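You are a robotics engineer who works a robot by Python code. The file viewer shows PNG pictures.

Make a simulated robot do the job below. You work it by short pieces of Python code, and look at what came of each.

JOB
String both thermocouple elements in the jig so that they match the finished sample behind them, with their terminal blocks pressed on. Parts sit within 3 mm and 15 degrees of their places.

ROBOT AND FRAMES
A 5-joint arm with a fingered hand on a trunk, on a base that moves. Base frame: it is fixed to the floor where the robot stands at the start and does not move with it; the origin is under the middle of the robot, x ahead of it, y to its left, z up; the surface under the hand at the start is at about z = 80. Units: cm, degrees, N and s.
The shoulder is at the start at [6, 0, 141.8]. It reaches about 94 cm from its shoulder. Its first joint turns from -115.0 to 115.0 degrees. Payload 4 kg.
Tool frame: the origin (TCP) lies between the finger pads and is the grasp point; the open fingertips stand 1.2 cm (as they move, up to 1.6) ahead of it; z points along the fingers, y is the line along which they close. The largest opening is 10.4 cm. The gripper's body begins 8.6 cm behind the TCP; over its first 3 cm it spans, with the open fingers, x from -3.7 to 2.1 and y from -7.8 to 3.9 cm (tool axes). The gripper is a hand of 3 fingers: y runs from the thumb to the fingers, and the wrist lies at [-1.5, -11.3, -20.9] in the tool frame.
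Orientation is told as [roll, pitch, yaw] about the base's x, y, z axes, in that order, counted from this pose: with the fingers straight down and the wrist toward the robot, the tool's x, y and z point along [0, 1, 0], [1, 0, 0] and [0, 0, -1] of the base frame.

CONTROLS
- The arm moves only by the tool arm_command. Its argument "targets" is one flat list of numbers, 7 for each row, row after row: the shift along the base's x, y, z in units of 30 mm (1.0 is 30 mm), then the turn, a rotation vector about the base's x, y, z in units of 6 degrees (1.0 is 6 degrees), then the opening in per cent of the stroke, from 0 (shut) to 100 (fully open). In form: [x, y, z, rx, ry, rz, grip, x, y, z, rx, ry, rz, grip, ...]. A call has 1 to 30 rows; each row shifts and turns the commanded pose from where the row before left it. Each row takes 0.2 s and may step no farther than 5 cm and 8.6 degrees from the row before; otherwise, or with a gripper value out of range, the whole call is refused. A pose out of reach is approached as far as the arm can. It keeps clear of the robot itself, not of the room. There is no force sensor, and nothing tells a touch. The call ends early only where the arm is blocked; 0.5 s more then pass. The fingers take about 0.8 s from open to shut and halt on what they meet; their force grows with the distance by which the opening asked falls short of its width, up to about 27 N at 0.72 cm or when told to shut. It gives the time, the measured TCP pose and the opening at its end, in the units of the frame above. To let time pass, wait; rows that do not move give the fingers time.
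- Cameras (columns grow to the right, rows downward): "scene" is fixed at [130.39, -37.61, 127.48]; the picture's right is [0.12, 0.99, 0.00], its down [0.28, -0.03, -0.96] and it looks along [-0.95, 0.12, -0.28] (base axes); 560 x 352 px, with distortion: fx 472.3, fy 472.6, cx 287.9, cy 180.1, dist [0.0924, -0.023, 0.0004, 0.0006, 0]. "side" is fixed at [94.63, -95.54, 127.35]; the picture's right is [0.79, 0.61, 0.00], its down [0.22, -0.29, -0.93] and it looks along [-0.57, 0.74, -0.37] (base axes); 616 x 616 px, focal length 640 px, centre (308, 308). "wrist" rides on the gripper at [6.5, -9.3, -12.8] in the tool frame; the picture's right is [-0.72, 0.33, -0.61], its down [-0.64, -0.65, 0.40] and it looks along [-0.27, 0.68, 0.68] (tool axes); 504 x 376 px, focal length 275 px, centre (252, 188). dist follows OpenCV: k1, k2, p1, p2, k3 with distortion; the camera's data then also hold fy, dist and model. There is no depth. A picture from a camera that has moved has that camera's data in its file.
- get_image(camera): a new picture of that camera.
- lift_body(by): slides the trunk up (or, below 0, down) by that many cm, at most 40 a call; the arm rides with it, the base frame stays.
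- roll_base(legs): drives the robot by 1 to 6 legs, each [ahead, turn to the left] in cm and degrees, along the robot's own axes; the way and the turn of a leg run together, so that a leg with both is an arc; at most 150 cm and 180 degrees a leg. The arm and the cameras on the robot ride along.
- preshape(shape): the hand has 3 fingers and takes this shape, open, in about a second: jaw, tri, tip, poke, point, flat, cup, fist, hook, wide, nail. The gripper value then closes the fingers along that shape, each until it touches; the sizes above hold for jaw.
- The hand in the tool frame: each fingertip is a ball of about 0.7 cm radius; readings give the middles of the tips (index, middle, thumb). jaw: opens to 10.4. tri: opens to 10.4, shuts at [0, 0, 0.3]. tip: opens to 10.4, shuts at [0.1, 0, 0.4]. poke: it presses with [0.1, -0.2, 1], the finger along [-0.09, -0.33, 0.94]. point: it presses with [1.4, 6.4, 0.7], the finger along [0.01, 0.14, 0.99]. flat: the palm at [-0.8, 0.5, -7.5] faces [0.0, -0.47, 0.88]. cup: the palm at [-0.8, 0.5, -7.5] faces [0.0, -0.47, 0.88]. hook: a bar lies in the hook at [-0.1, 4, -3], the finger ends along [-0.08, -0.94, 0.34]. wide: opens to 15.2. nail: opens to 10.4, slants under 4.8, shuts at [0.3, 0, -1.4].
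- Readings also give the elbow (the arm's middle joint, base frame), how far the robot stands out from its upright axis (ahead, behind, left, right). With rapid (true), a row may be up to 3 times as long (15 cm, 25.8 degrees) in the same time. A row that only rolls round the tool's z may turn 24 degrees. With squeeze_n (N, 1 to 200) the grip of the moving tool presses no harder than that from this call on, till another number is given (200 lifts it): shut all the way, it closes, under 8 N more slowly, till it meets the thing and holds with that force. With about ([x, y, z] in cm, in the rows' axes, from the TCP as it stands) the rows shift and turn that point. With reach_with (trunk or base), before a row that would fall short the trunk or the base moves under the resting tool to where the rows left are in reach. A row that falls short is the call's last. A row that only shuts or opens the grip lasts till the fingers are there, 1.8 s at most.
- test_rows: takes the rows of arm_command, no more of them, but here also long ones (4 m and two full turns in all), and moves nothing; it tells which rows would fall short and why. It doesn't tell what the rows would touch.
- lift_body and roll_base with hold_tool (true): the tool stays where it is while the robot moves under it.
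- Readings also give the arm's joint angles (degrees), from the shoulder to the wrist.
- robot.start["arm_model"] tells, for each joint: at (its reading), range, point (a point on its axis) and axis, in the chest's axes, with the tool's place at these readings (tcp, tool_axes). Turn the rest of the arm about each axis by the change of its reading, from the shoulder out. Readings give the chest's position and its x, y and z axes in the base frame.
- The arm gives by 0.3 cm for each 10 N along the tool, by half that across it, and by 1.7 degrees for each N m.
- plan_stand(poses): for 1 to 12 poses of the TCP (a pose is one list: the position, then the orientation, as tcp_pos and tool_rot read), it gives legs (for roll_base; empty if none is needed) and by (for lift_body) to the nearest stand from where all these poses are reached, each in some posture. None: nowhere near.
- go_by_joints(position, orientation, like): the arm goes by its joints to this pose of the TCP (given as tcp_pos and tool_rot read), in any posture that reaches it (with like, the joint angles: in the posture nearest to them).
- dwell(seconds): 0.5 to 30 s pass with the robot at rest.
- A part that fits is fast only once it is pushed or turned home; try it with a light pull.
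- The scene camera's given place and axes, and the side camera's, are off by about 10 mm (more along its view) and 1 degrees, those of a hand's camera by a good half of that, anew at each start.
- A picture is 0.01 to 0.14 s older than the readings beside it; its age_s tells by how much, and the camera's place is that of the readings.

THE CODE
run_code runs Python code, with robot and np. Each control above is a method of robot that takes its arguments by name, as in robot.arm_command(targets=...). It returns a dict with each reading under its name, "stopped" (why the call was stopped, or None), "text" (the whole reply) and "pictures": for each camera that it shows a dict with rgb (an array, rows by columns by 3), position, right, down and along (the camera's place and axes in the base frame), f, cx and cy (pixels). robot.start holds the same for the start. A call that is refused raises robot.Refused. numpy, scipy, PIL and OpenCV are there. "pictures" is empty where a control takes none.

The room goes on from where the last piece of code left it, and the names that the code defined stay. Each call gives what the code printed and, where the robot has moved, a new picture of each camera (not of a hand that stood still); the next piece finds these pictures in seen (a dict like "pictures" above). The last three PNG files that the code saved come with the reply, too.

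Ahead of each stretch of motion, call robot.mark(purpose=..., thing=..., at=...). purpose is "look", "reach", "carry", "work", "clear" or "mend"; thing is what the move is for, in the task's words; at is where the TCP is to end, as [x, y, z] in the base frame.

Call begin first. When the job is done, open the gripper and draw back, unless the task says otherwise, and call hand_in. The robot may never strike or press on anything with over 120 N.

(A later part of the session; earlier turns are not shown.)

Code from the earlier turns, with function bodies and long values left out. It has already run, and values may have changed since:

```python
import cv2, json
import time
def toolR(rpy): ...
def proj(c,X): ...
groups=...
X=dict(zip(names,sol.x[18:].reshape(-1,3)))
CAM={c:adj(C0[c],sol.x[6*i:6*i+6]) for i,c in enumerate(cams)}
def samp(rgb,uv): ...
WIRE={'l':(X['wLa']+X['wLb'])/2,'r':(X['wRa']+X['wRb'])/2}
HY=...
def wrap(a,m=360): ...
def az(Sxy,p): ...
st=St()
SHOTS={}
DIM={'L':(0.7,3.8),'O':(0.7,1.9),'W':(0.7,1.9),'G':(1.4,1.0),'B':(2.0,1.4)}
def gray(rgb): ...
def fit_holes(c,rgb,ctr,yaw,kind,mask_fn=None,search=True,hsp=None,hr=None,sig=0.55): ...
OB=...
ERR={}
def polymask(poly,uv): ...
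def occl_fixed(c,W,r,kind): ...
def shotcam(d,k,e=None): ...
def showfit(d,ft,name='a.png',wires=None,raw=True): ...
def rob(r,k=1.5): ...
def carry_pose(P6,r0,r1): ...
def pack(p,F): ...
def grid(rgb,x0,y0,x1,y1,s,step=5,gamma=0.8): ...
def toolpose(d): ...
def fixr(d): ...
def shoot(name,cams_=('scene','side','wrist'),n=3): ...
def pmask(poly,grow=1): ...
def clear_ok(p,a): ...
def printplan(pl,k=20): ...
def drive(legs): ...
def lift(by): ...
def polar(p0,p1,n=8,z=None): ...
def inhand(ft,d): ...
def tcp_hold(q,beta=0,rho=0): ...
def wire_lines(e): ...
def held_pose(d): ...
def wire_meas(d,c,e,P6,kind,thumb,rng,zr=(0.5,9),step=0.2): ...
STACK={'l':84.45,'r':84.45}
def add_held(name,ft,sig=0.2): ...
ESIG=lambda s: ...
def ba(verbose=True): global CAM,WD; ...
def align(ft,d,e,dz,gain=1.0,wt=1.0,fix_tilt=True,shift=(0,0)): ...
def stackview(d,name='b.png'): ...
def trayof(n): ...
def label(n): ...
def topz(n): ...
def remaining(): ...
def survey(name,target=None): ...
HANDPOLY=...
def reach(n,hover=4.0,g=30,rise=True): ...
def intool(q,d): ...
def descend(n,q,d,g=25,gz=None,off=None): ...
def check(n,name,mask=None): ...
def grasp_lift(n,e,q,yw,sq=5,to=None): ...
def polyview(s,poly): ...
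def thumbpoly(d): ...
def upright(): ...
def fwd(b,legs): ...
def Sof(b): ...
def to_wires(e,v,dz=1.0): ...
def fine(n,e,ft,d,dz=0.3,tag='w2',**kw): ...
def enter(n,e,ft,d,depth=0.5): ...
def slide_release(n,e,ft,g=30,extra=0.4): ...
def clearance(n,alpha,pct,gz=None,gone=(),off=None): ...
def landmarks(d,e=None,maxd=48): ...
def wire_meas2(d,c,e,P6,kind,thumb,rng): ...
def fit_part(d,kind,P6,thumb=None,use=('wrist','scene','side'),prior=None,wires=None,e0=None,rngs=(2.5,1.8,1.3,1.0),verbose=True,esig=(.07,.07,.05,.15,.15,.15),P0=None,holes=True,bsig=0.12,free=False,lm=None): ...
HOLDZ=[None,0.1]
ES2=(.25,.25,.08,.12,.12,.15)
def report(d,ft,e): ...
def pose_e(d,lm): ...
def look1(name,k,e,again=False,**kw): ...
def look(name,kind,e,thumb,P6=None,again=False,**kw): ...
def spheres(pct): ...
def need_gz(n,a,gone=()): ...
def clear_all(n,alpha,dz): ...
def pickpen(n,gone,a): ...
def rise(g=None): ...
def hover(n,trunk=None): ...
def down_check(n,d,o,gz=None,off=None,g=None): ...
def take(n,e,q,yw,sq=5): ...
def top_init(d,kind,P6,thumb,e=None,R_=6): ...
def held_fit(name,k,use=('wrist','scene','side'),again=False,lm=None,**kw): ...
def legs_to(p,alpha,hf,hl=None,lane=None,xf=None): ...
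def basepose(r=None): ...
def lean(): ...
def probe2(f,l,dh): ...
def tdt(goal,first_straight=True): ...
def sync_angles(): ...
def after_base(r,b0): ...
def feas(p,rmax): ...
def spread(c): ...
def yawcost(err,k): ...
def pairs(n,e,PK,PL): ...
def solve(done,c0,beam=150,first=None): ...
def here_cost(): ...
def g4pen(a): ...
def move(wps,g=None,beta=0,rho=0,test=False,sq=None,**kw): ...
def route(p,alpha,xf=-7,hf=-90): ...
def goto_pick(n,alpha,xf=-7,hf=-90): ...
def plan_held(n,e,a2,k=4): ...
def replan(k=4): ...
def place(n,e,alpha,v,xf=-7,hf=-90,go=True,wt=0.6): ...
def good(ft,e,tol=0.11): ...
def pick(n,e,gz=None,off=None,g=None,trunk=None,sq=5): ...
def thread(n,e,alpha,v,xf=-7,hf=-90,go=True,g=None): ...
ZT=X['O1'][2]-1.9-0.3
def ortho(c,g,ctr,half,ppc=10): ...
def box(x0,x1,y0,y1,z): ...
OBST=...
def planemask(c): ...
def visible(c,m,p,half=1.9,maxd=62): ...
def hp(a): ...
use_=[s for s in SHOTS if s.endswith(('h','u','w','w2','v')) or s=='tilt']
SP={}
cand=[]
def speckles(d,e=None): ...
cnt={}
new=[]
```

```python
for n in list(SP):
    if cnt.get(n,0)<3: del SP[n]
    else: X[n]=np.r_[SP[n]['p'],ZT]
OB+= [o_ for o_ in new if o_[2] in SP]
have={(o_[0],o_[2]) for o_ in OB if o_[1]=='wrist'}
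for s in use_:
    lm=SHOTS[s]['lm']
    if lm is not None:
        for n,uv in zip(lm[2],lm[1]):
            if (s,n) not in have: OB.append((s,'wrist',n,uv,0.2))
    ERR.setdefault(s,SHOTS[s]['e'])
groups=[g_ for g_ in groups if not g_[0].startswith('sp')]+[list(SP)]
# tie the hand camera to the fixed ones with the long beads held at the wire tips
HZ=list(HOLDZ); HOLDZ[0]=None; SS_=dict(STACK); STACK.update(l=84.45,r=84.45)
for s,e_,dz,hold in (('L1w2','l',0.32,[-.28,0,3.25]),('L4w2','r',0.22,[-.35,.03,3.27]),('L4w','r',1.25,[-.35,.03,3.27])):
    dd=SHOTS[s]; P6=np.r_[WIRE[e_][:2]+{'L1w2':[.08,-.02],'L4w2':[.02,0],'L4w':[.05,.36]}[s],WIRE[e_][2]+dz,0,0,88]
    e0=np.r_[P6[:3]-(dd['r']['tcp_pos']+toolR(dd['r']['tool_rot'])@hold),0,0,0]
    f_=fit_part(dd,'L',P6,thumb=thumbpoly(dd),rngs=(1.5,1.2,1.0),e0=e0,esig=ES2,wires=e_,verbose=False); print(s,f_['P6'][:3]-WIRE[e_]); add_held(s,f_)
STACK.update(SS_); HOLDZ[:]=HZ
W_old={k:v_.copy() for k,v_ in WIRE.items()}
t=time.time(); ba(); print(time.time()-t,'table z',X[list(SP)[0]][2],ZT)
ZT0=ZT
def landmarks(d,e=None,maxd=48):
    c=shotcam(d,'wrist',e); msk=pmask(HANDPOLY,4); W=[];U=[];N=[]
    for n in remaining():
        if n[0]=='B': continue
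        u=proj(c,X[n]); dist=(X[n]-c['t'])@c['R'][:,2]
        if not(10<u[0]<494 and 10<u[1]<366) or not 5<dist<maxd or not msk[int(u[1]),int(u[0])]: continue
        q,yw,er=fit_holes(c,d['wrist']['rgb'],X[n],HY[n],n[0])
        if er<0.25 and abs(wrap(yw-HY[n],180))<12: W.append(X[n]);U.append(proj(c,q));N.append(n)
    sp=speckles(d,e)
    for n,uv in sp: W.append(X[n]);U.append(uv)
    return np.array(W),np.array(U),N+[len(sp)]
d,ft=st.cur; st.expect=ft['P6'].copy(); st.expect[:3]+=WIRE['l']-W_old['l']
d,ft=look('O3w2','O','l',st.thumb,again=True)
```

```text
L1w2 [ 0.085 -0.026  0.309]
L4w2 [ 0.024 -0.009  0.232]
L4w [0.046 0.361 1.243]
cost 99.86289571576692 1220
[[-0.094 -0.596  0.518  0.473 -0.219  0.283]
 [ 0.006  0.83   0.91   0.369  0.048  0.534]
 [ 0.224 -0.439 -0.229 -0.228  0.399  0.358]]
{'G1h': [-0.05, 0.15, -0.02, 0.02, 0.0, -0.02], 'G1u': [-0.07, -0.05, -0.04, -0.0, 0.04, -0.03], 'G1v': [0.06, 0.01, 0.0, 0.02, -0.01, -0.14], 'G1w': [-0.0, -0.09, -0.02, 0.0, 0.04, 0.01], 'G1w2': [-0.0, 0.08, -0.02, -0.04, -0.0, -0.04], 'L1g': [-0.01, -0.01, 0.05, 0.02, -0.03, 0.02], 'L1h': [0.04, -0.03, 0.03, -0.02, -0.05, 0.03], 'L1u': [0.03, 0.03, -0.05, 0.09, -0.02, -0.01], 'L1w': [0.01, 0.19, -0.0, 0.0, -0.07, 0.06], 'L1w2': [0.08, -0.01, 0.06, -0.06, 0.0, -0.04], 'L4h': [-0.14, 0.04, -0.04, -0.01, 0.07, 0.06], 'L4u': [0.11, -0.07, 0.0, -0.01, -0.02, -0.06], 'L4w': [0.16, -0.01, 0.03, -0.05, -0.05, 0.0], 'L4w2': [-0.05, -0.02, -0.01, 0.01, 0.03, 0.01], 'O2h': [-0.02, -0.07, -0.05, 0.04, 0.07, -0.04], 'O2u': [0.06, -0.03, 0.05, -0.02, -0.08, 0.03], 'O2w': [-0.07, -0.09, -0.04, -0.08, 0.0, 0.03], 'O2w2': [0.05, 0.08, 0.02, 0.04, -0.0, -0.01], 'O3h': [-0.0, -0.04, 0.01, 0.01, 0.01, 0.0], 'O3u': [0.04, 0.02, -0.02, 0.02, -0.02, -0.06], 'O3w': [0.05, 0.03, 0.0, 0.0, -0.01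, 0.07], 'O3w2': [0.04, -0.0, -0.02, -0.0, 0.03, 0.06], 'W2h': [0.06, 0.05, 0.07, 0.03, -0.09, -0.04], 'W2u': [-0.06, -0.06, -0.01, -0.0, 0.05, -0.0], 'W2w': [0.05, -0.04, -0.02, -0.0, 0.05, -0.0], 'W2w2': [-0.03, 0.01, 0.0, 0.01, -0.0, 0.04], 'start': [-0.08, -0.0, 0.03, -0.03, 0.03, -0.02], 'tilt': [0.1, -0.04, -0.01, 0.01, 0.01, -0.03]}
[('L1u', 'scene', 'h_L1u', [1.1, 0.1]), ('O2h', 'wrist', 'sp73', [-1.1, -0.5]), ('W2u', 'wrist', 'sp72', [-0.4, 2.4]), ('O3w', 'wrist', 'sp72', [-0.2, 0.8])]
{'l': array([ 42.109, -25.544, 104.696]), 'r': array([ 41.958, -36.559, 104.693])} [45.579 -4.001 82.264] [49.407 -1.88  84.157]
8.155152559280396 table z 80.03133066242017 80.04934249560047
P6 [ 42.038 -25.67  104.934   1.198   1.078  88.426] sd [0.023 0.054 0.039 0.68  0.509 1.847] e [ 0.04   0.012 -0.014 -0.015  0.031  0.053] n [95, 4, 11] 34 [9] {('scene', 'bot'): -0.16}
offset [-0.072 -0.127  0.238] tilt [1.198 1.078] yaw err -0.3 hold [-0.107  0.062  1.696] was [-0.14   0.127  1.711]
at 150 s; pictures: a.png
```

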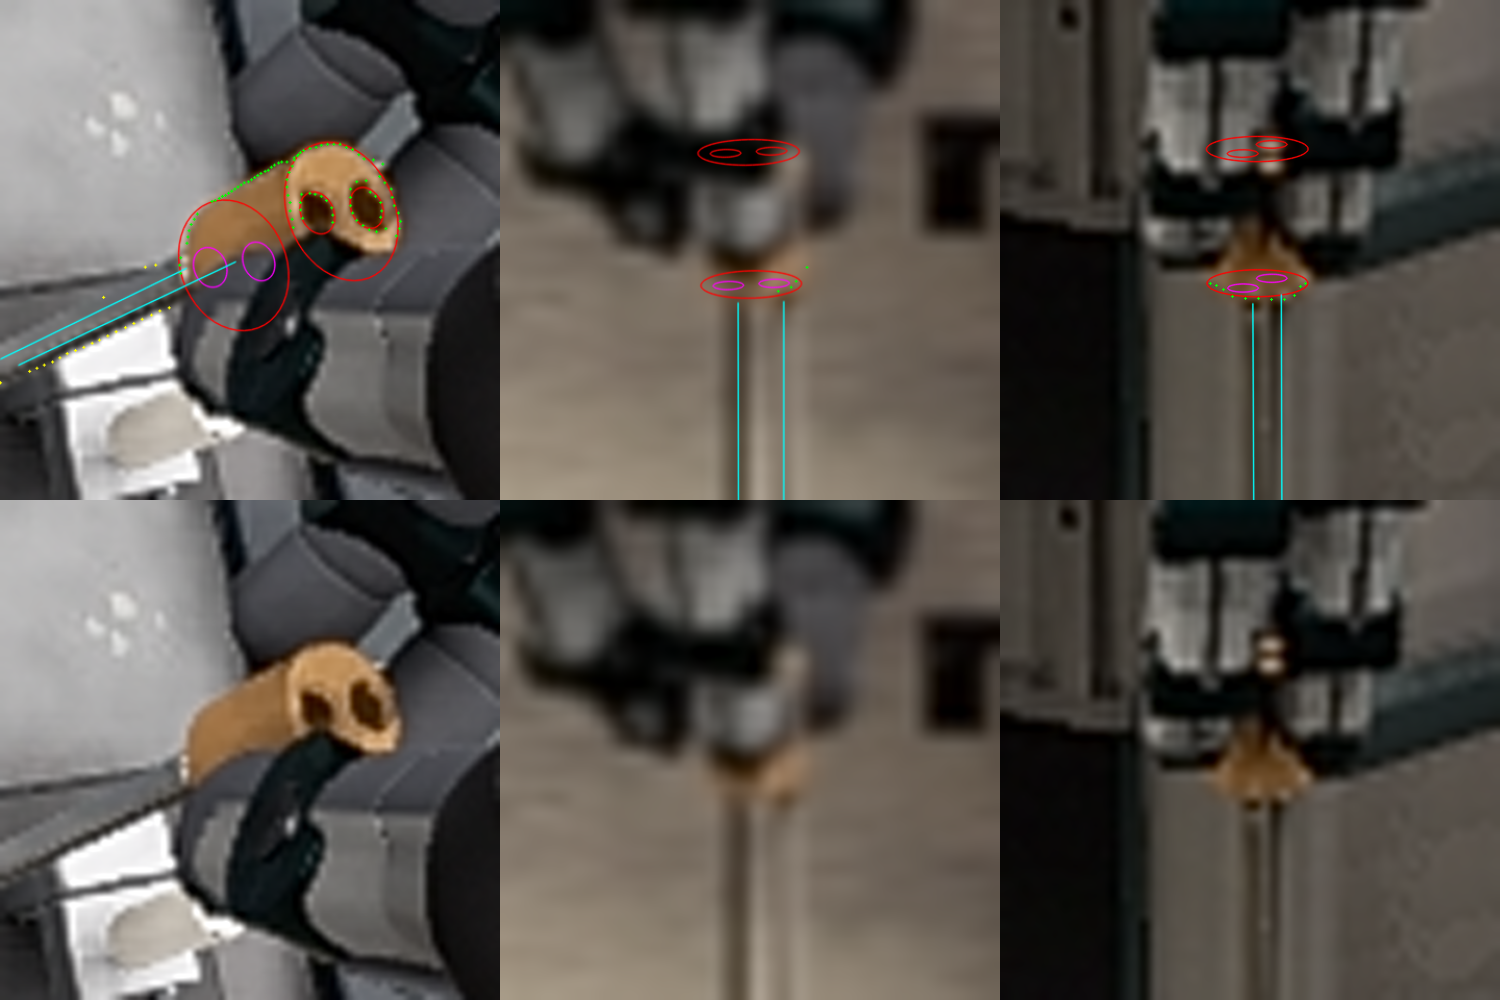

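```python
def profile(d,e,z,kind,name='b.png'):
    import matplotlib; matplotlib.use('Agg'); import matplotlib.pyplot as plt
def prof(d,e,zs,kind):
    u=np.arange(-2.6,2.61,0.05) if kind in 'GB' else np.arange(-1.3,1.31,0.05); res_={}
    for k in ('scene','side'):
        c=CAM[k]; dv=WIRE[e][:2]-c['t'][:2]; dv/=np.linalg.norm(dv); rt=np.array([dv[1],-dv[0]])
        for z in zs:
            W=np.c_[WIRE[e][:2]+u[:,None]*rt,np.full(len(u),z)]; a=samp(d[k]['rgb'],proj(c,W)[None])[0]
            s={'O':a[:,0]-a[:,2],'G':a[:,1]-a[:,0]}.get(kind,a.mean(1)); bg=(s[:4].mean()+s[-4:].mean())/2; top=np.percentile(s[np.abs(u)<DIM[kind][0]*0.8],60); i=np.flatnonzero(s>(bg+top)/2)
            if len(i)>2:
                f=lambda a_,b_:u[a_]+(u[b_]-u[a_])*((bg+top)/2-s[a_])/(s[b_]-s[a_])
                l,r_=f(max(i[0]-1,0),i[0]),f(min(i[-1]+1,len(u)-1),i[-1]); print(k,rt,round(z,2),'edges',round(l,2),round(r_,2),'centre',round((l+r_)/2,3),'contrast',round(float(top-bg)))
prof(d,'l',ft['P6'][2]+np.array([0,0.1,0.2,0.3]),'O')
d0=SHOTS['O3w']; f0=look1('O3w','O','l',again=True)[1]; prof(d0,'l',f0['P6'][2]+np.array([0.1,0.2]),'O')
```

```text
scene [0.137 0.991] 104.93 edges -0.67 0.67 centre -0.0 contrast 28
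scene [0.137 0.991] 105.03 edges -0.31 0.7 centre 0.195 contrast 30
scene [0.137 0.991] 105.13 edges -0.15 0.73 centre 0.292 contrast 28
scene [0.137 0.991] 105.23 edges -0.06 0.78 centre 0.36 contrast 24
side [0.8 0.6] 104.93 edges -0.78 0.57 centre -0.105 contrast 50
side [0.8 0.6] 105.03 edges -0.8 0.59 centre -0.104 contrast 53
side [0.8 0.6] 105.13 edges -0.76 0.56 centre -0.099 contrast 54
side [0.8 0.6] 105.23 edges -0.68 0.49 centre -0.097 contrast 51
P6 [ 42.21  -25.5   105.959   0.088  -0.572  87.419] sd [0.023 0.05  0.037 0.693 0.527 1.554] e [ 0.083  0.053  0.033 -0.044  0.037  0.065] n [97, 6, 11] 33 [8] {('wrist', 'side'): 0.16, ('scene', 'bot'): -0.23}
offset [0.1   0.044 1.264] tilt [ 0.088 -0.572] yaw err -1.3 hold [-0.12  0.11  1.69] was [-0.14   0.127  1.711]
scene [0.137 0.991] 106.06 edges 0.05 1.1 centre 0.575 contrast 8
scene [0.137 0.991] 106.16 edges -0.74 1.24 centre 0.251 contrast 2
side [0.8 0.6] 106.06 edges -0.6 0.83 centre 0.115 contrast 59
side [0.8 0.6] 106.16 edges -0.57 0.81 centre 0.12 contrast 55
at 150 s; pictures: a.png
```

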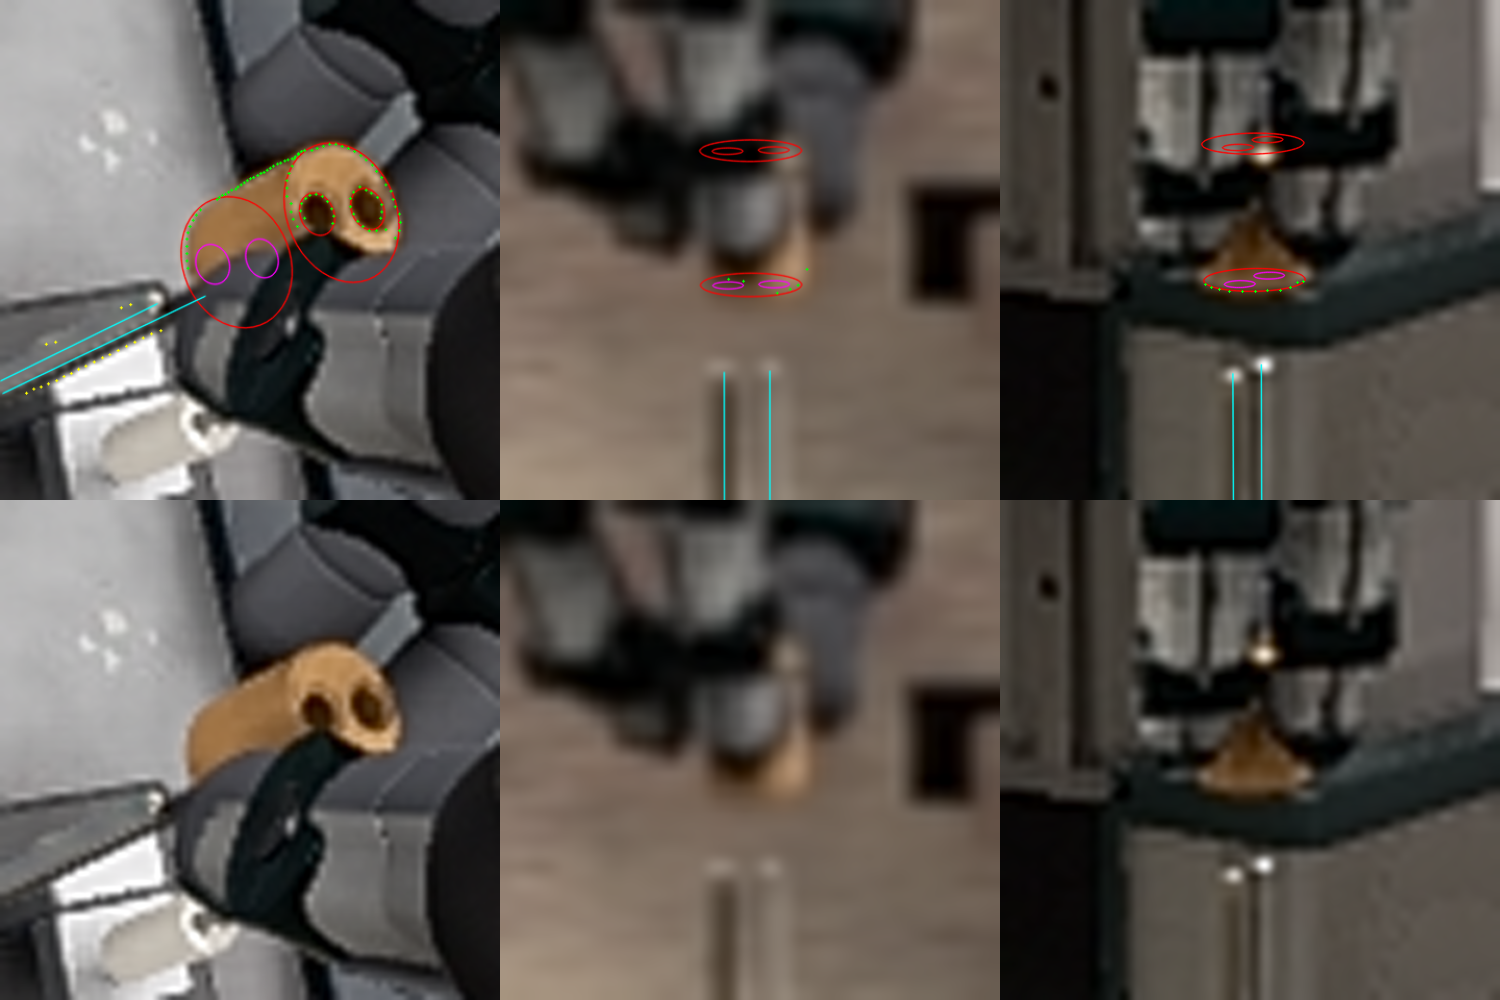

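```python
def finish(n,e,d,ft):
    ok,d,ft=enter(n,e,ft,d); st.cur=(d,ft)
    if ok:
        slide_release(n,e,ft,g=38 if n[0]=='G' else 30,extra=0.8 if n[0]=='G' else 0.4); HOLDZ[0]=None; return replan()
    print('PAUSED')
st.thumb=thumbpoly(d); ft['P6'][:2]=WIRE['l'][:2]+[-0.085,-0.06]
pl=finish('O3','l',d,ft)
```

```text
cmd [ 42.177 -25.431 106.482] beta,rho [0.196 2.114] expect [ 42.109 -25.544 104.866   1.196   1.08   88.518]
t 151.6 tcp [41.97, -25.42, 105.78] cmd [ 42.177 -25.431 105.812] rot [1.3, -0.2, -42.0] gap 0.52 base [-7.14, 20.24, -89.7] chest [-6.99, 20.16, 126.04] J [-49.6, 39.5, 0.0, 96.9, 0.0, 6.3, 2.1] 
P6 [ 42.176 -25.626 104.154   0.27    0.261  86.439] sd [0.024 0.058 0.042 0.708 0.491 1.518] e [ 0.022 -0.017  0.042 -0.015  0.064 -0.031] n [97, 1, 11] 31 [8] {('wrist', 'side'): 0.15, ('side', 'bot'): -0.17}
offset [ 0.067 -0.083 -0.542] tilt [0.27  0.261] yaw err -2.3 hold [-0.124  0.095  1.689] was [-0.067  0.008  1.697]
ENTERED
t 152.9 tcp [42.13, -25.44, 104.13] cmd [ 42.137 -25.381 104.054] rot [1.3, -0.2, -42.0] gap 0.5 base [-7.14, 20.24, -89.7] chest [-6.99, 20.16, 126.04] J [-49.6, 41.4, 0.0, 97.1, 0.0, 4.3, 2.1] 
t 154.1 tcp [42.14, -25.45, 104.16] cmd [ 42.137 -25.381 104.054] rot [1.3, -0.2, -42.0] gap 3.02 base [-7.14, 20.24, -89.7] chest [-6.99, 20.16, 126.04] J [-49.6, 41.4, 0.0, 97.1, 0.0, 4.3, 2.1] 
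[[0.58, 2.34, 0.38], [-1.09, 2.26, 0.33], [-0.04, -2.48, 0.3]]
{'l': 94.95000000000002, 'r': 88.25}
103.5
G2 r [-7.0, 20.0, -90.0, -9.0] [0.8, -62.0, -61.0, 37.0, -4.0]
O4 r [0.8, -62.0, -61.0, 23.0] [-2.0, 29.0, 0.0, -61.0, 3.0]
L2 l [-2.0, 29.0, 0.0, -28.0] [0.8, -61.0, -61.0, 45.0, -1.0]
W3 r [0.8, -61.0, -61.0, 21.0] [-7.0, -40.0, -90.0, 9.0, 0.0]
at 154 s; pictures: scene, wrist, side, a.png, b.png
```

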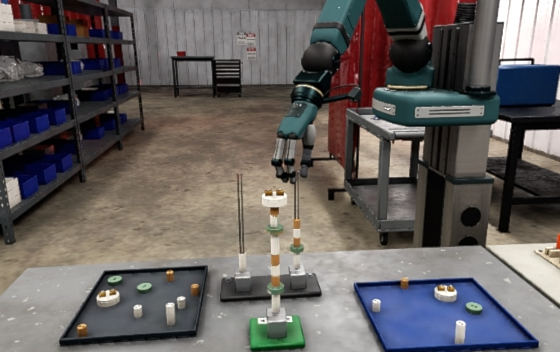

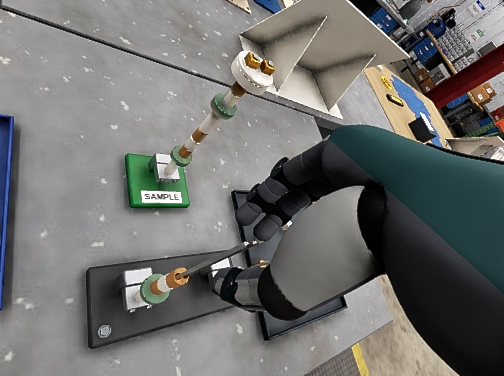

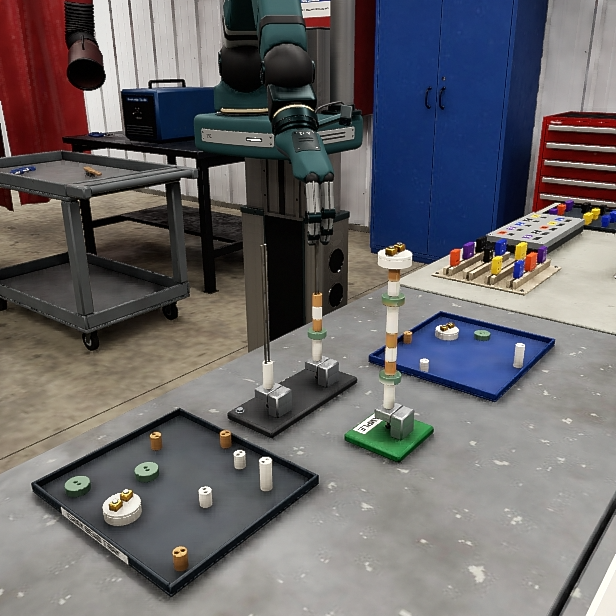

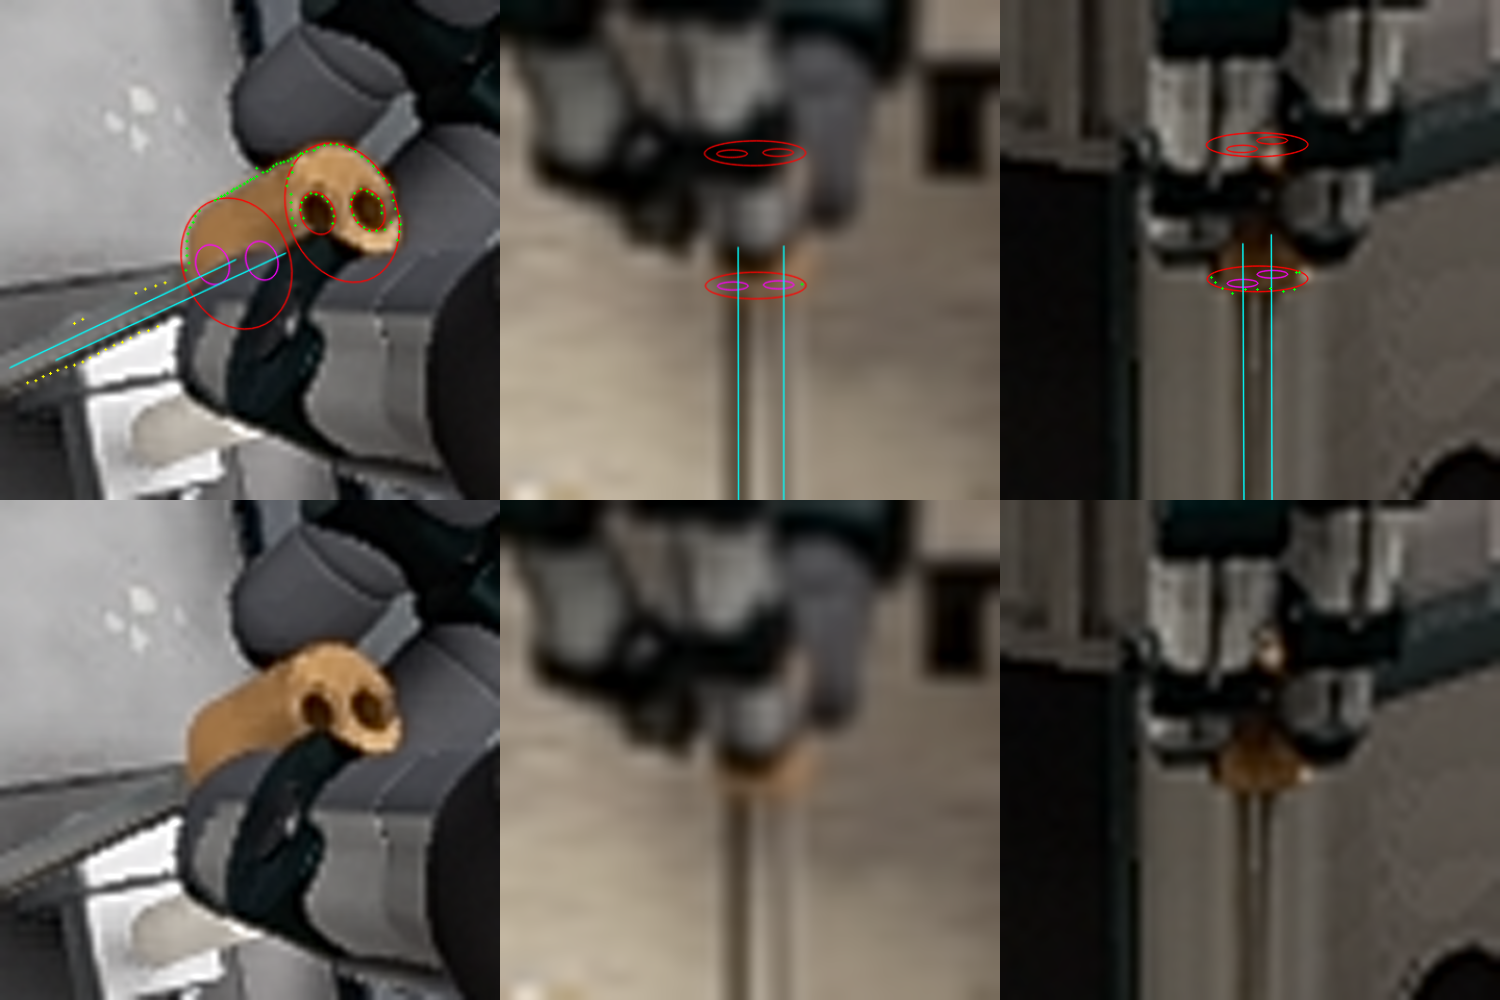

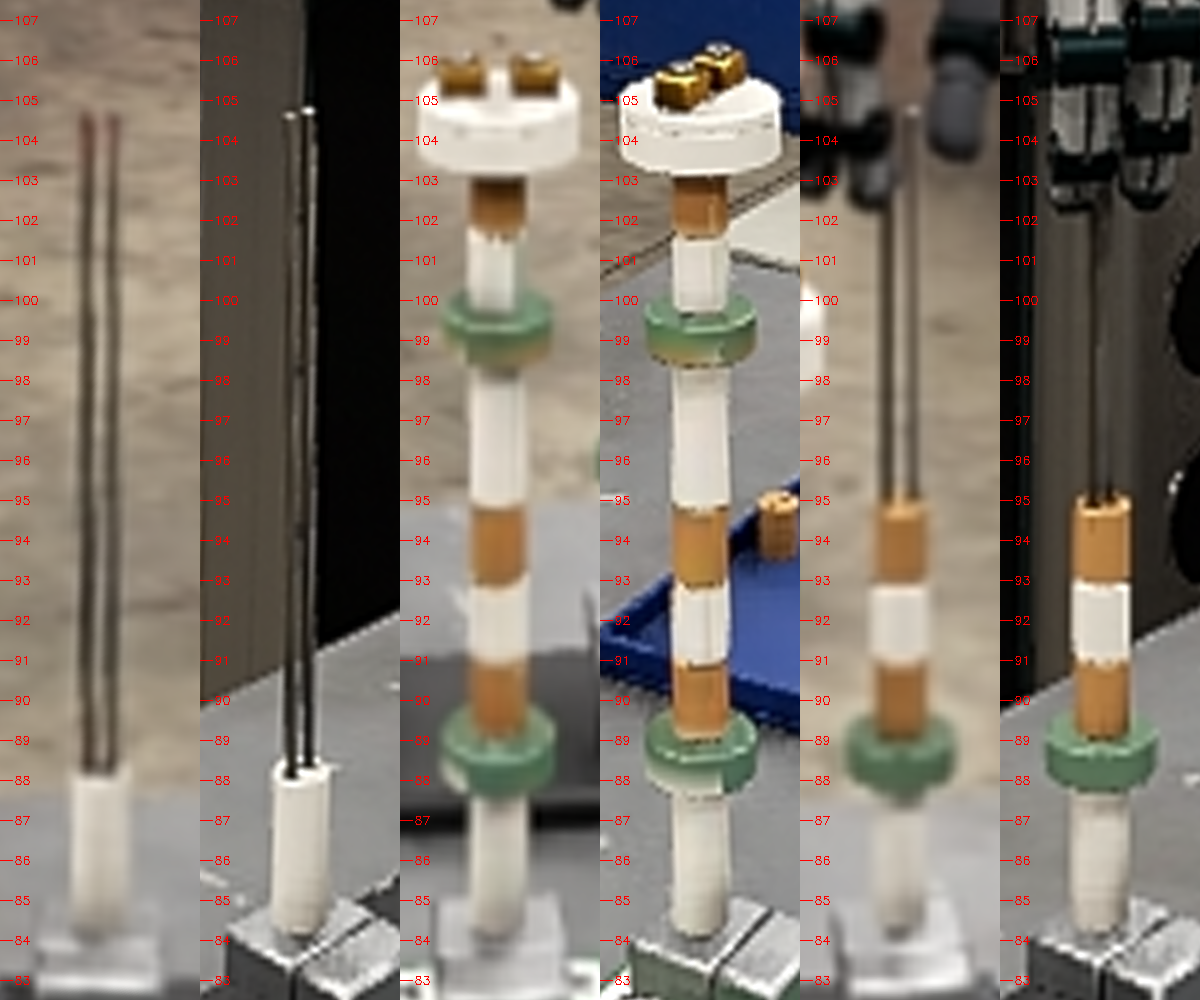

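```python
import inspect
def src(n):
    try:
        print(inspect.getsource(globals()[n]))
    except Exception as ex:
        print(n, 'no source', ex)
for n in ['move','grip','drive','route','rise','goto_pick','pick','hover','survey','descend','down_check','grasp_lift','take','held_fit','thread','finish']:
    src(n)
```

```text
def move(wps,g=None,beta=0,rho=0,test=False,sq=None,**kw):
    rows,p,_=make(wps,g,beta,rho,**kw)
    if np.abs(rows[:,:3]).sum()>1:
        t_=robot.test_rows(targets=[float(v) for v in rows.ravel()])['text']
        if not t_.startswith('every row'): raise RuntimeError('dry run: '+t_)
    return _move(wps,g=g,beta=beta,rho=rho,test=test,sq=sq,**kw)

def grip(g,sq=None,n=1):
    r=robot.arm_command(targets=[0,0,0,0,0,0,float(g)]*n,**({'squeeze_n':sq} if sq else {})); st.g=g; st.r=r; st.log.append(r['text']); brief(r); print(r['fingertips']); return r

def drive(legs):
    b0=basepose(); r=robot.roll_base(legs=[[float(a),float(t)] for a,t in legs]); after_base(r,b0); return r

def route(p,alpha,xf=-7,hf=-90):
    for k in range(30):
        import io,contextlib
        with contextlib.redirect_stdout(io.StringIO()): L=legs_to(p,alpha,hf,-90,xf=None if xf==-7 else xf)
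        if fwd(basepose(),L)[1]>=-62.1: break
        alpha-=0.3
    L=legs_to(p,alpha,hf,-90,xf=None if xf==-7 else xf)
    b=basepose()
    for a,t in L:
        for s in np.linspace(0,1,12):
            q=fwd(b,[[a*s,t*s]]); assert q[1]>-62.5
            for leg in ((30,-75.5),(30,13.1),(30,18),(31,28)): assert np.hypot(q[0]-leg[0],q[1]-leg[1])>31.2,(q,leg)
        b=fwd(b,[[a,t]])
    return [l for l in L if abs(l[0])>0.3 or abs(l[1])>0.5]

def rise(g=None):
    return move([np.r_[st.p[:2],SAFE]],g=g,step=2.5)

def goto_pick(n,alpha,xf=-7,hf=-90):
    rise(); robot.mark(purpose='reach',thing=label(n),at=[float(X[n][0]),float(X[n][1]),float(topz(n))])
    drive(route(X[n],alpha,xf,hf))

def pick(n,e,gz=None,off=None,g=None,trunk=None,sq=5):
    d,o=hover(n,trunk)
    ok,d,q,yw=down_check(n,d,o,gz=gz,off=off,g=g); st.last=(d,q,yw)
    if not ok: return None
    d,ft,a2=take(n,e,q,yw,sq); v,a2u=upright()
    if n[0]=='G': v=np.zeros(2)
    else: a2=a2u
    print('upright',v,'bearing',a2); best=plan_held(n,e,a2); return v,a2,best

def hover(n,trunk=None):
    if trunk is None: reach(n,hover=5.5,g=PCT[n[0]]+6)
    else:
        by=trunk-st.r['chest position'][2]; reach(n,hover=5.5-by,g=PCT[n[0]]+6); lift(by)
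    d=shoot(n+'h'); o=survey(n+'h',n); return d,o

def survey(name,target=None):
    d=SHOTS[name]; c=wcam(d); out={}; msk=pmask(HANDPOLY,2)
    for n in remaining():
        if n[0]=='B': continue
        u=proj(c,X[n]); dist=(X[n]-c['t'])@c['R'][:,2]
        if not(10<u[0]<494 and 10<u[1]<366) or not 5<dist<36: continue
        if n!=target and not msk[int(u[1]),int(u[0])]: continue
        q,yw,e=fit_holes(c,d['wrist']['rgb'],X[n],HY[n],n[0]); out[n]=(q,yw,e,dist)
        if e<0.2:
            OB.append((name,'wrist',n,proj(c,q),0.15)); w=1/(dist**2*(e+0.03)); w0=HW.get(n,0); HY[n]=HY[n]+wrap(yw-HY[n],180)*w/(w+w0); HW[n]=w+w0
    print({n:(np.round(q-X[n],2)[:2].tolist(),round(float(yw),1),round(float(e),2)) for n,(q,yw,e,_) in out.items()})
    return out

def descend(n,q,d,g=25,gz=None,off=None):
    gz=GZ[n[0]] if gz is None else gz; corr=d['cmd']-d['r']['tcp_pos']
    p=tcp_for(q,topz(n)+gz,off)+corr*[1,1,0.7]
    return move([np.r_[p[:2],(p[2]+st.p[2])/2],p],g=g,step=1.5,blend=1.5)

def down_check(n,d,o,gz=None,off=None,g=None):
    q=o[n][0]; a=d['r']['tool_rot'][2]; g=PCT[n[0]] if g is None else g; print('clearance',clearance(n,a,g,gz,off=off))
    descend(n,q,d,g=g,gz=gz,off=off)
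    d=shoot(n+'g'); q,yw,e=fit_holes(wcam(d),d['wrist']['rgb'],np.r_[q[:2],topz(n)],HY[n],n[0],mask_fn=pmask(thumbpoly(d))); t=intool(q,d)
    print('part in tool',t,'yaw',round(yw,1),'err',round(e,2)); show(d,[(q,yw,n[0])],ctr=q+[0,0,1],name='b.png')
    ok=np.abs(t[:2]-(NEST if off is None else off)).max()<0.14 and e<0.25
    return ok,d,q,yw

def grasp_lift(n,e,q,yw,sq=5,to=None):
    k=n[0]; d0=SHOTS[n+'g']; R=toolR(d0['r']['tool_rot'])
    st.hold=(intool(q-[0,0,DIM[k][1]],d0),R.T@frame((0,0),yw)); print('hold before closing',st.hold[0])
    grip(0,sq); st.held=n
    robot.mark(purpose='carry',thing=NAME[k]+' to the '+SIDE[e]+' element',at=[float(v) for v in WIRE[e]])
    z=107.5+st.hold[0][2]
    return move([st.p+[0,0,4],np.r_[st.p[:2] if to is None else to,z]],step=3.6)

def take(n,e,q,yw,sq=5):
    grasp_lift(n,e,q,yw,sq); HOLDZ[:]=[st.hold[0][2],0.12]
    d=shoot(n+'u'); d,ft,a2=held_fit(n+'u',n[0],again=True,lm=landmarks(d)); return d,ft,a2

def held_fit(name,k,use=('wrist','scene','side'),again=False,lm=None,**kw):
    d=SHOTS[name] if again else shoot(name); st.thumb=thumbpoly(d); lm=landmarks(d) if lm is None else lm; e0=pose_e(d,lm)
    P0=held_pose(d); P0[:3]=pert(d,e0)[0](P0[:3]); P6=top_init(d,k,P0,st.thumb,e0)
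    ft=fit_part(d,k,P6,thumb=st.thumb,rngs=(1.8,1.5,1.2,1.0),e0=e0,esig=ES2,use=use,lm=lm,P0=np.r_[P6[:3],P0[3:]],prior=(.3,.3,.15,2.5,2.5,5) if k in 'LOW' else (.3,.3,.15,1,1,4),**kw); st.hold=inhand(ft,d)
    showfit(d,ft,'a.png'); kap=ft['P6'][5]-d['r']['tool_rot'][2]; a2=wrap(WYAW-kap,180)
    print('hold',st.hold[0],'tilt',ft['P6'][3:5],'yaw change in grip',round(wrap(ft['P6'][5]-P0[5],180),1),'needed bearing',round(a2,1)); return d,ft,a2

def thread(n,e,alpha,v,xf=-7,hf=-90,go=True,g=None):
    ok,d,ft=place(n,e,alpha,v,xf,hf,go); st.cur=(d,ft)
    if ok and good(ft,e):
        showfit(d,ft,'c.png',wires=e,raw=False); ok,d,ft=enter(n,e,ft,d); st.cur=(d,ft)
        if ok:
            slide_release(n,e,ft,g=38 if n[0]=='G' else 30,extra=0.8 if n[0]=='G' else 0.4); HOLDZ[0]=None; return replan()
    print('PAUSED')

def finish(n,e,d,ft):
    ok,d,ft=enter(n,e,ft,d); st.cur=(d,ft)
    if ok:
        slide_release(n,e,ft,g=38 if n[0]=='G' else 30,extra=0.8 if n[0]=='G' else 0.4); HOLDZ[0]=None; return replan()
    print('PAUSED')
at 154 s; pictures: none, as the robot has not moved
```

```python
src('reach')
GOFF=np.array([-0.27,0.05])
print(az(st.S,X['G2']), clearance('G2',-9,34,off=GOFF), HY['G2'])
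d,o=hover('G2')
print(o['G2'])
```

```text
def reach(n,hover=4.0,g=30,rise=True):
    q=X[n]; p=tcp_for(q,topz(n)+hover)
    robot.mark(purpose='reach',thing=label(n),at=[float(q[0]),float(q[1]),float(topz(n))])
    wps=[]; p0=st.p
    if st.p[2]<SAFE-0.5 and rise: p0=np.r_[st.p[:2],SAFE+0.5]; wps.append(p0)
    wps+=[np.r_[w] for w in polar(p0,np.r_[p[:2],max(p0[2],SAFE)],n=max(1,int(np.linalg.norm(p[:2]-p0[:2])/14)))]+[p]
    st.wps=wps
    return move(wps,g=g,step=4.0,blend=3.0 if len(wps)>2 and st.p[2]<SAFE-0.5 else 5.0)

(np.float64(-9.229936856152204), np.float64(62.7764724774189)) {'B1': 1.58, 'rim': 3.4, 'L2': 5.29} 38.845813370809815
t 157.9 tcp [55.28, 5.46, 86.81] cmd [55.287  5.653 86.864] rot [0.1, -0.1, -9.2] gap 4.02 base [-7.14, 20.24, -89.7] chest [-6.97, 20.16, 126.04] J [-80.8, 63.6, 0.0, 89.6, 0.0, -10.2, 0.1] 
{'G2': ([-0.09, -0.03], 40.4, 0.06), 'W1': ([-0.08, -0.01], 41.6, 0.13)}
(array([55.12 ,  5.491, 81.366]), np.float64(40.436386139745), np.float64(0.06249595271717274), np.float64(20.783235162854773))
at 158 s; pictures: scene, wrist, side
```

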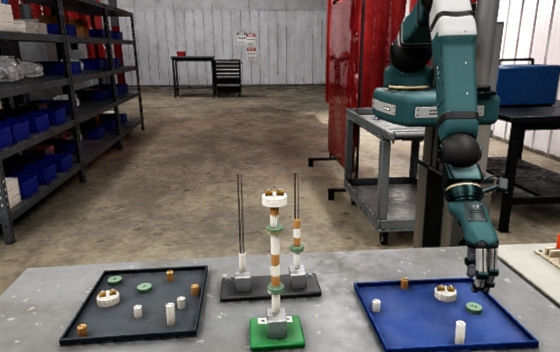

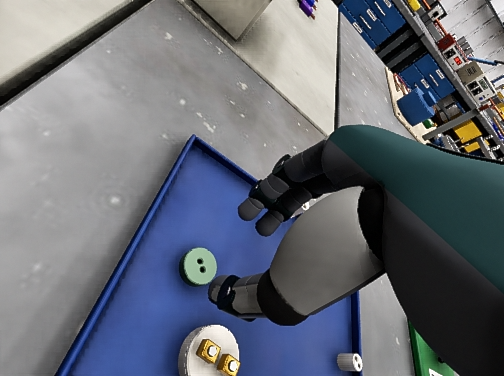

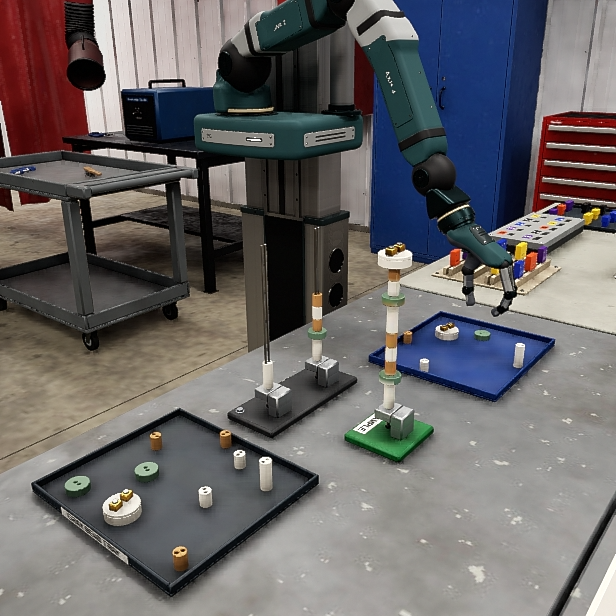

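```python
def pick2(n,e,d,o,gz=None,off=None,g=None,sq=5,to=None):
    ok,d,q,yw=down_check(n,d,o,gz=gz,off=off,g=g); st.last=(d,q,yw)
    if not ok: print('OFF CENTRE'); return None
    return pick3(n,e,q,yw,sq,to)
def pick3(n,e,q,yw,sq=5,to=None):
    grasp_lift(n,e,q,yw,sq,to); HOLDZ[:]=[st.hold[0][2],0.12]
    d=shoot(n+'u'); d,ft,a2=held_fit(n+'u',n[0],again=True,lm=landmarks(d)); v,a2u=upright()
    if n[0]=='G': v=np.zeros(2)
    else: a2=a2u
    print('upright',v,'bearing',a2); best=plan_held(n,e,a2); return v,a2,best
res=pick2('G2','r',d,o,off=GOFF,g=34)
```

```text
clearance {'B1': 1.6, 'rim': 3.39, 'L2': 5.28}
t 159.4 tcp [55.23, 5.74, 81.69] cmd [55.31   5.845 81.556] rot [0.2, -0.1, -9.2] gap 3.63 base [-7.14, 20.24, -89.7] chest [-6.99, 20.15, 126.04] J [-81.0, 71.4, 0.0, 84.2, 0.0, -12.6, 0.3] 
part in tool [-0.287 -0.012  0.2  ] yaw 39.6 err 0.13
hold before closing [-0.29  -0.013  1.2  ]
t 160.1 tcp [55.21, 5.75, 81.72] cmd [55.31   5.845 81.556] rot [0.2, -0.1, -9.2] gap 2.44 base [-7.14, 20.24, -89.7] chest [-7.0, 20.16, 126.04] J [-81.0, 71.4, 0.0, 84.2, 0.0, -12.6, 0.3] 
[[0.6, 1.75, 0.42], [-1.08, 1.72, 0.39], [-0.01, -2.05, 0.25]]
t 162.5 tcp [55.3, 5.86, 108.69] cmd [ 55.31    5.845 108.7  ] rot [0.1, -0.1, -9.2] gap 2.0 base [-7.14, 20.24, -89.7] chest [-6.99, 20.16, 126.03] J [-80.9, 36.0, 0.0, 97.3, 0.0, 9.7, 0.2] 
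top shift [-0.11  0.01  0.  ] dyaw 0 score 1707
P6 [ 55.121   5.503 107.54   -0.64    0.376  38.053] sd [0.046 0.047 0.037 0.508 0.542 1.43 ] e [ 0.096  0.018  0.04  -0.003  0.048 -0.035] n [112, 10, 14] None ['L2', 'W1', 7] {('side', 'bot'): -0.2, ('side', 'side'): -0.16}
hold [-0.28  -0.051  1.29 ] tilt [-0.64   0.376] yaw change in grip -1.5 needed bearing 41.4
upright [0. 0.] bearing 41.35782257295509
[(103.8, [0.8, -62.0, -61.0], 37.0)]
O4 r [0.8, -62.0, -61.0, 23.0] [-2.0, 29.0, 0.0, -61.0, 3.0]
L2 l [-2.0, 29.0, 0.0, -28.0] [0.8, -61.0, -61.0, 45.0, -1.0]
W3 r [0.8, -61.0, -61.0, 21.0] [-7.0, -40.0, -90.0, 9.0, 0.0]
O5 r [-7.0, -40.0, -90.0, -2.0] [-7.0, -36.0, -90.0, 5.0, 1.0]
at 163 s; pictures: scene, wrist, side, b.png, a.png
```

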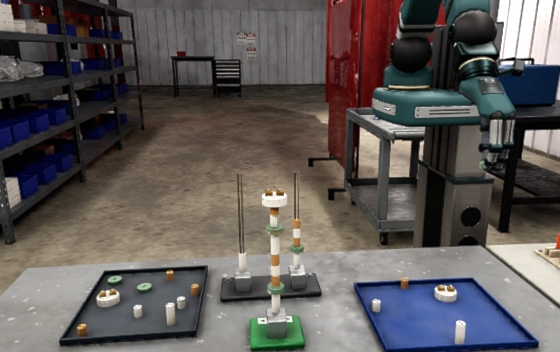

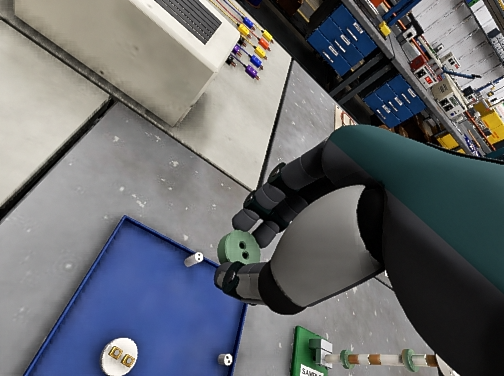

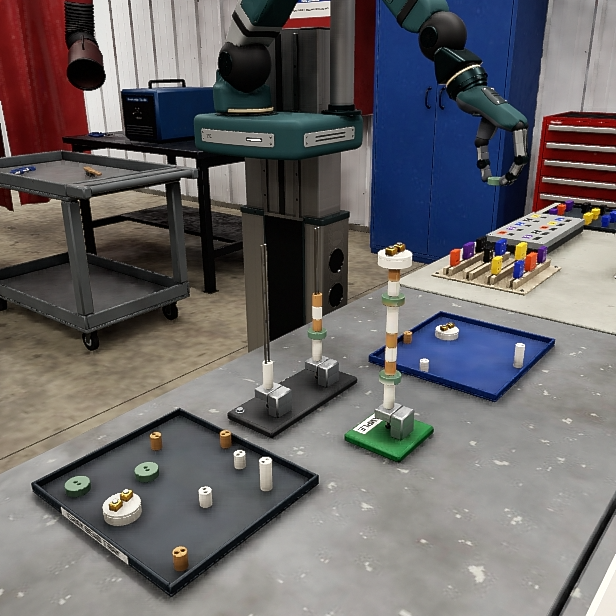

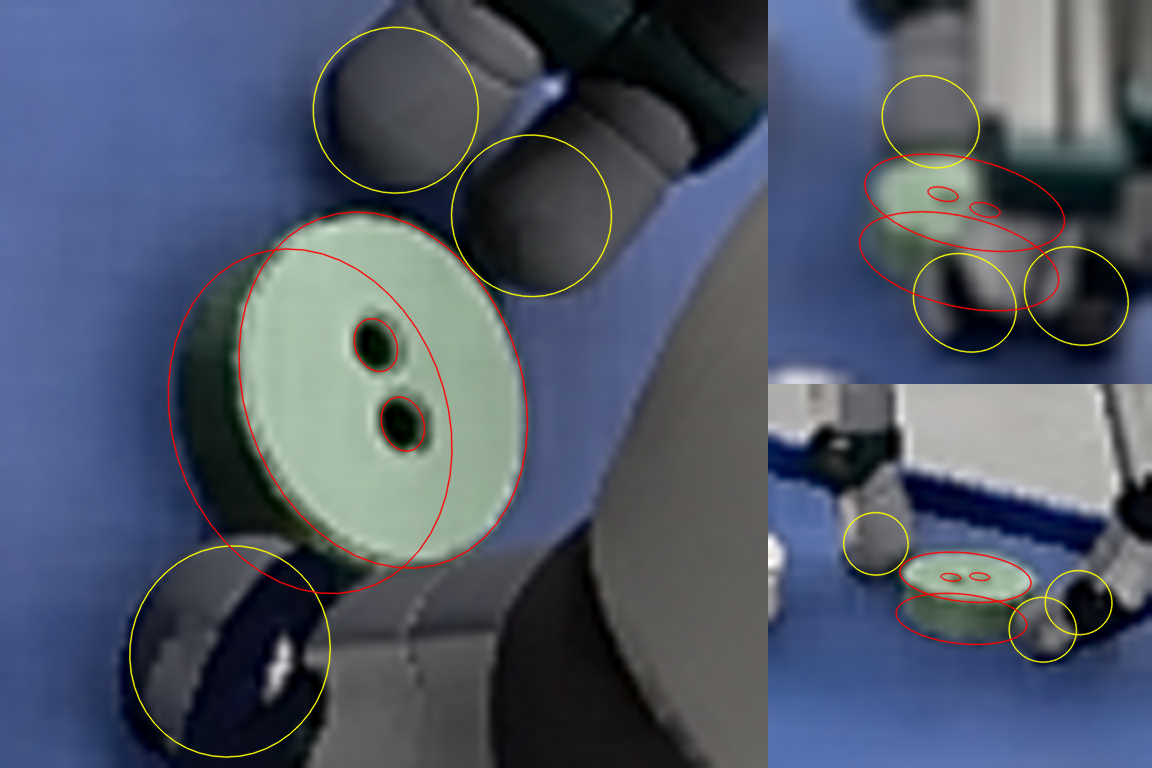

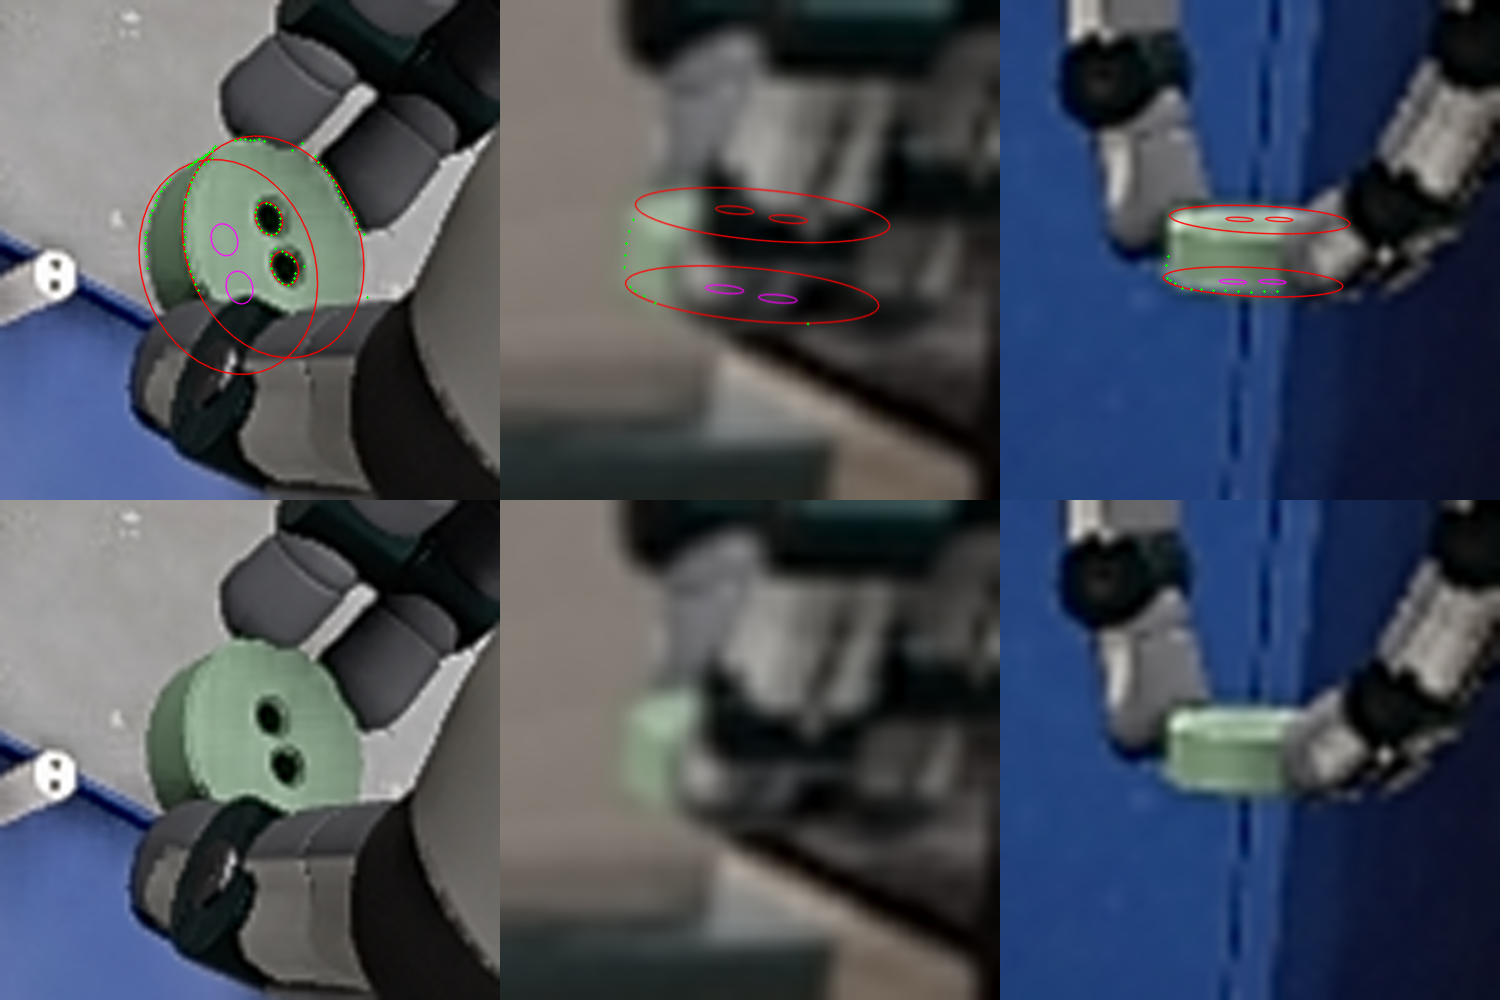

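```python
for k in SHOTS:
    if k.startswith('G'):
        r=SHOTS[k]['r']; print(k,r['tcp_pos'],r.get('opening',None),r['fingertips'])
print([k for k in st.r.keys()])
print(st.r['text'])
import io,contextlib
print(route(WIRE['r'],37,0.8,-61))
```

```text
G1h [49.915 -6.42  86.856] None [[0.52, 2.66, 0.36], [-1.1, 2.56, 0.31], [-0.11, -2.69, 0.34]]
G1g [49.547 -6.754 81.526] None [[0.53, 2.53, 0.43], [-1.13, 2.41, 0.28], [0.04, -2.42, 0.28]]
G1u [49.627 -6.573 84.015] None [[0.57, 1.72, 0.42], [-1.14, 1.68, 0.37], [-0.02, -1.88, 0.31]]
G1v [ 49.462  -6.658 109.068] None [[0.57, 1.72, 0.42], [-1.14, 1.68, 0.37], [-0.06, -2.0, 0.33]]
G1w [ 42.155 -24.981 107.459] None [[0.57, 1.72, 0.42], [-1.14, 1.68, 0.37], [-0.12, -1.96, 0.34]]
G1w2 [ 42.059 -25.525 106.253] None [[0.57, 1.72, 0.42], [-1.14, 1.68, 0.37], [-0.05, -1.85, 0.35]]
G1w3 [ 42.071 -25.382 105.43 ] None [[0.57, 1.72, 0.42], [-1.14, 1.68, 0.37], [-0.06, -2.02, 0.33]]
G1r [ 42.128 -25.503 104.123] None [[0.63, 2.73, 0.43], [-1.04, 2.71, 0.38], [-0.11, -2.85, 0.25]]
G2h [55.091  5.574 86.832] None [[0.6, 2.85, 0.29], [-1.1, 2.69, 0.38], [-0.04, -2.88, 0.27]]
G2g [55.171  5.736 81.564] None [[0.57, 2.3, 0.36], [-1.07, 2.44, 0.45], [0.04, -2.52, 0.26]]
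G2u [ 55.121   5.751 108.79 ] None [[0.65, 1.8, 0.44], [-1.08, 1.72, 0.39], [-0.03, -1.97, 0.24]]
['stopped', 'text', 'clock', 'tcp_pos', 'tool_rot', 'finger_gap', 'shape', 'fingertips', 'joint angles', 'elbow', "joints allow a turn about the tool's z of", 'trunk travel left (down, up)', 'robot x, y, heading', 'stands out', 'chest position', 'chest axes', 'pictures']
clock: 162.5
tcp_pos: [55.3, 5.86, 108.69]
tool_rot: [0.1, -0.1, -9.2]
finger_gap: 2.0
shape: jaw
fingertips: [[0.65, 1.8, 0.44], [-1.08, 1.72, 0.39], [-0.03, -1.97, 0.24]]
joint angles: [-80.9, 36.0, 0.0, 97.3, 0.0, 9.7, 0.2]
elbow: [15.66, 10.38, 151.52]
joints allow a turn about the tool's z of: [0.0, 0.0]
trunk travel left (down, up): [-77.3, 21.7]
robot x, y, heading: [-7.14, 20.24, -89.7]
stands out: [28.6, 28.6, 67.6, 32.6]
chest position: [-6.99, 20.16, 126.03]
chest axes: [[-0.0004, -1.0, 0.0], [1.0, -0.0004, -0.0002], [0.0002, 0.0, 1.0]]
legs [[52.0, 0.1], [31.5, 29.0]] end [  0.853 -62.002 -60.923] bearing 37.0 r 49.0 j1 -98.0
[[52.0, 0.1], [31.5, 29.0]]
at 163 s; pictures: none, as the robot has not moved
```

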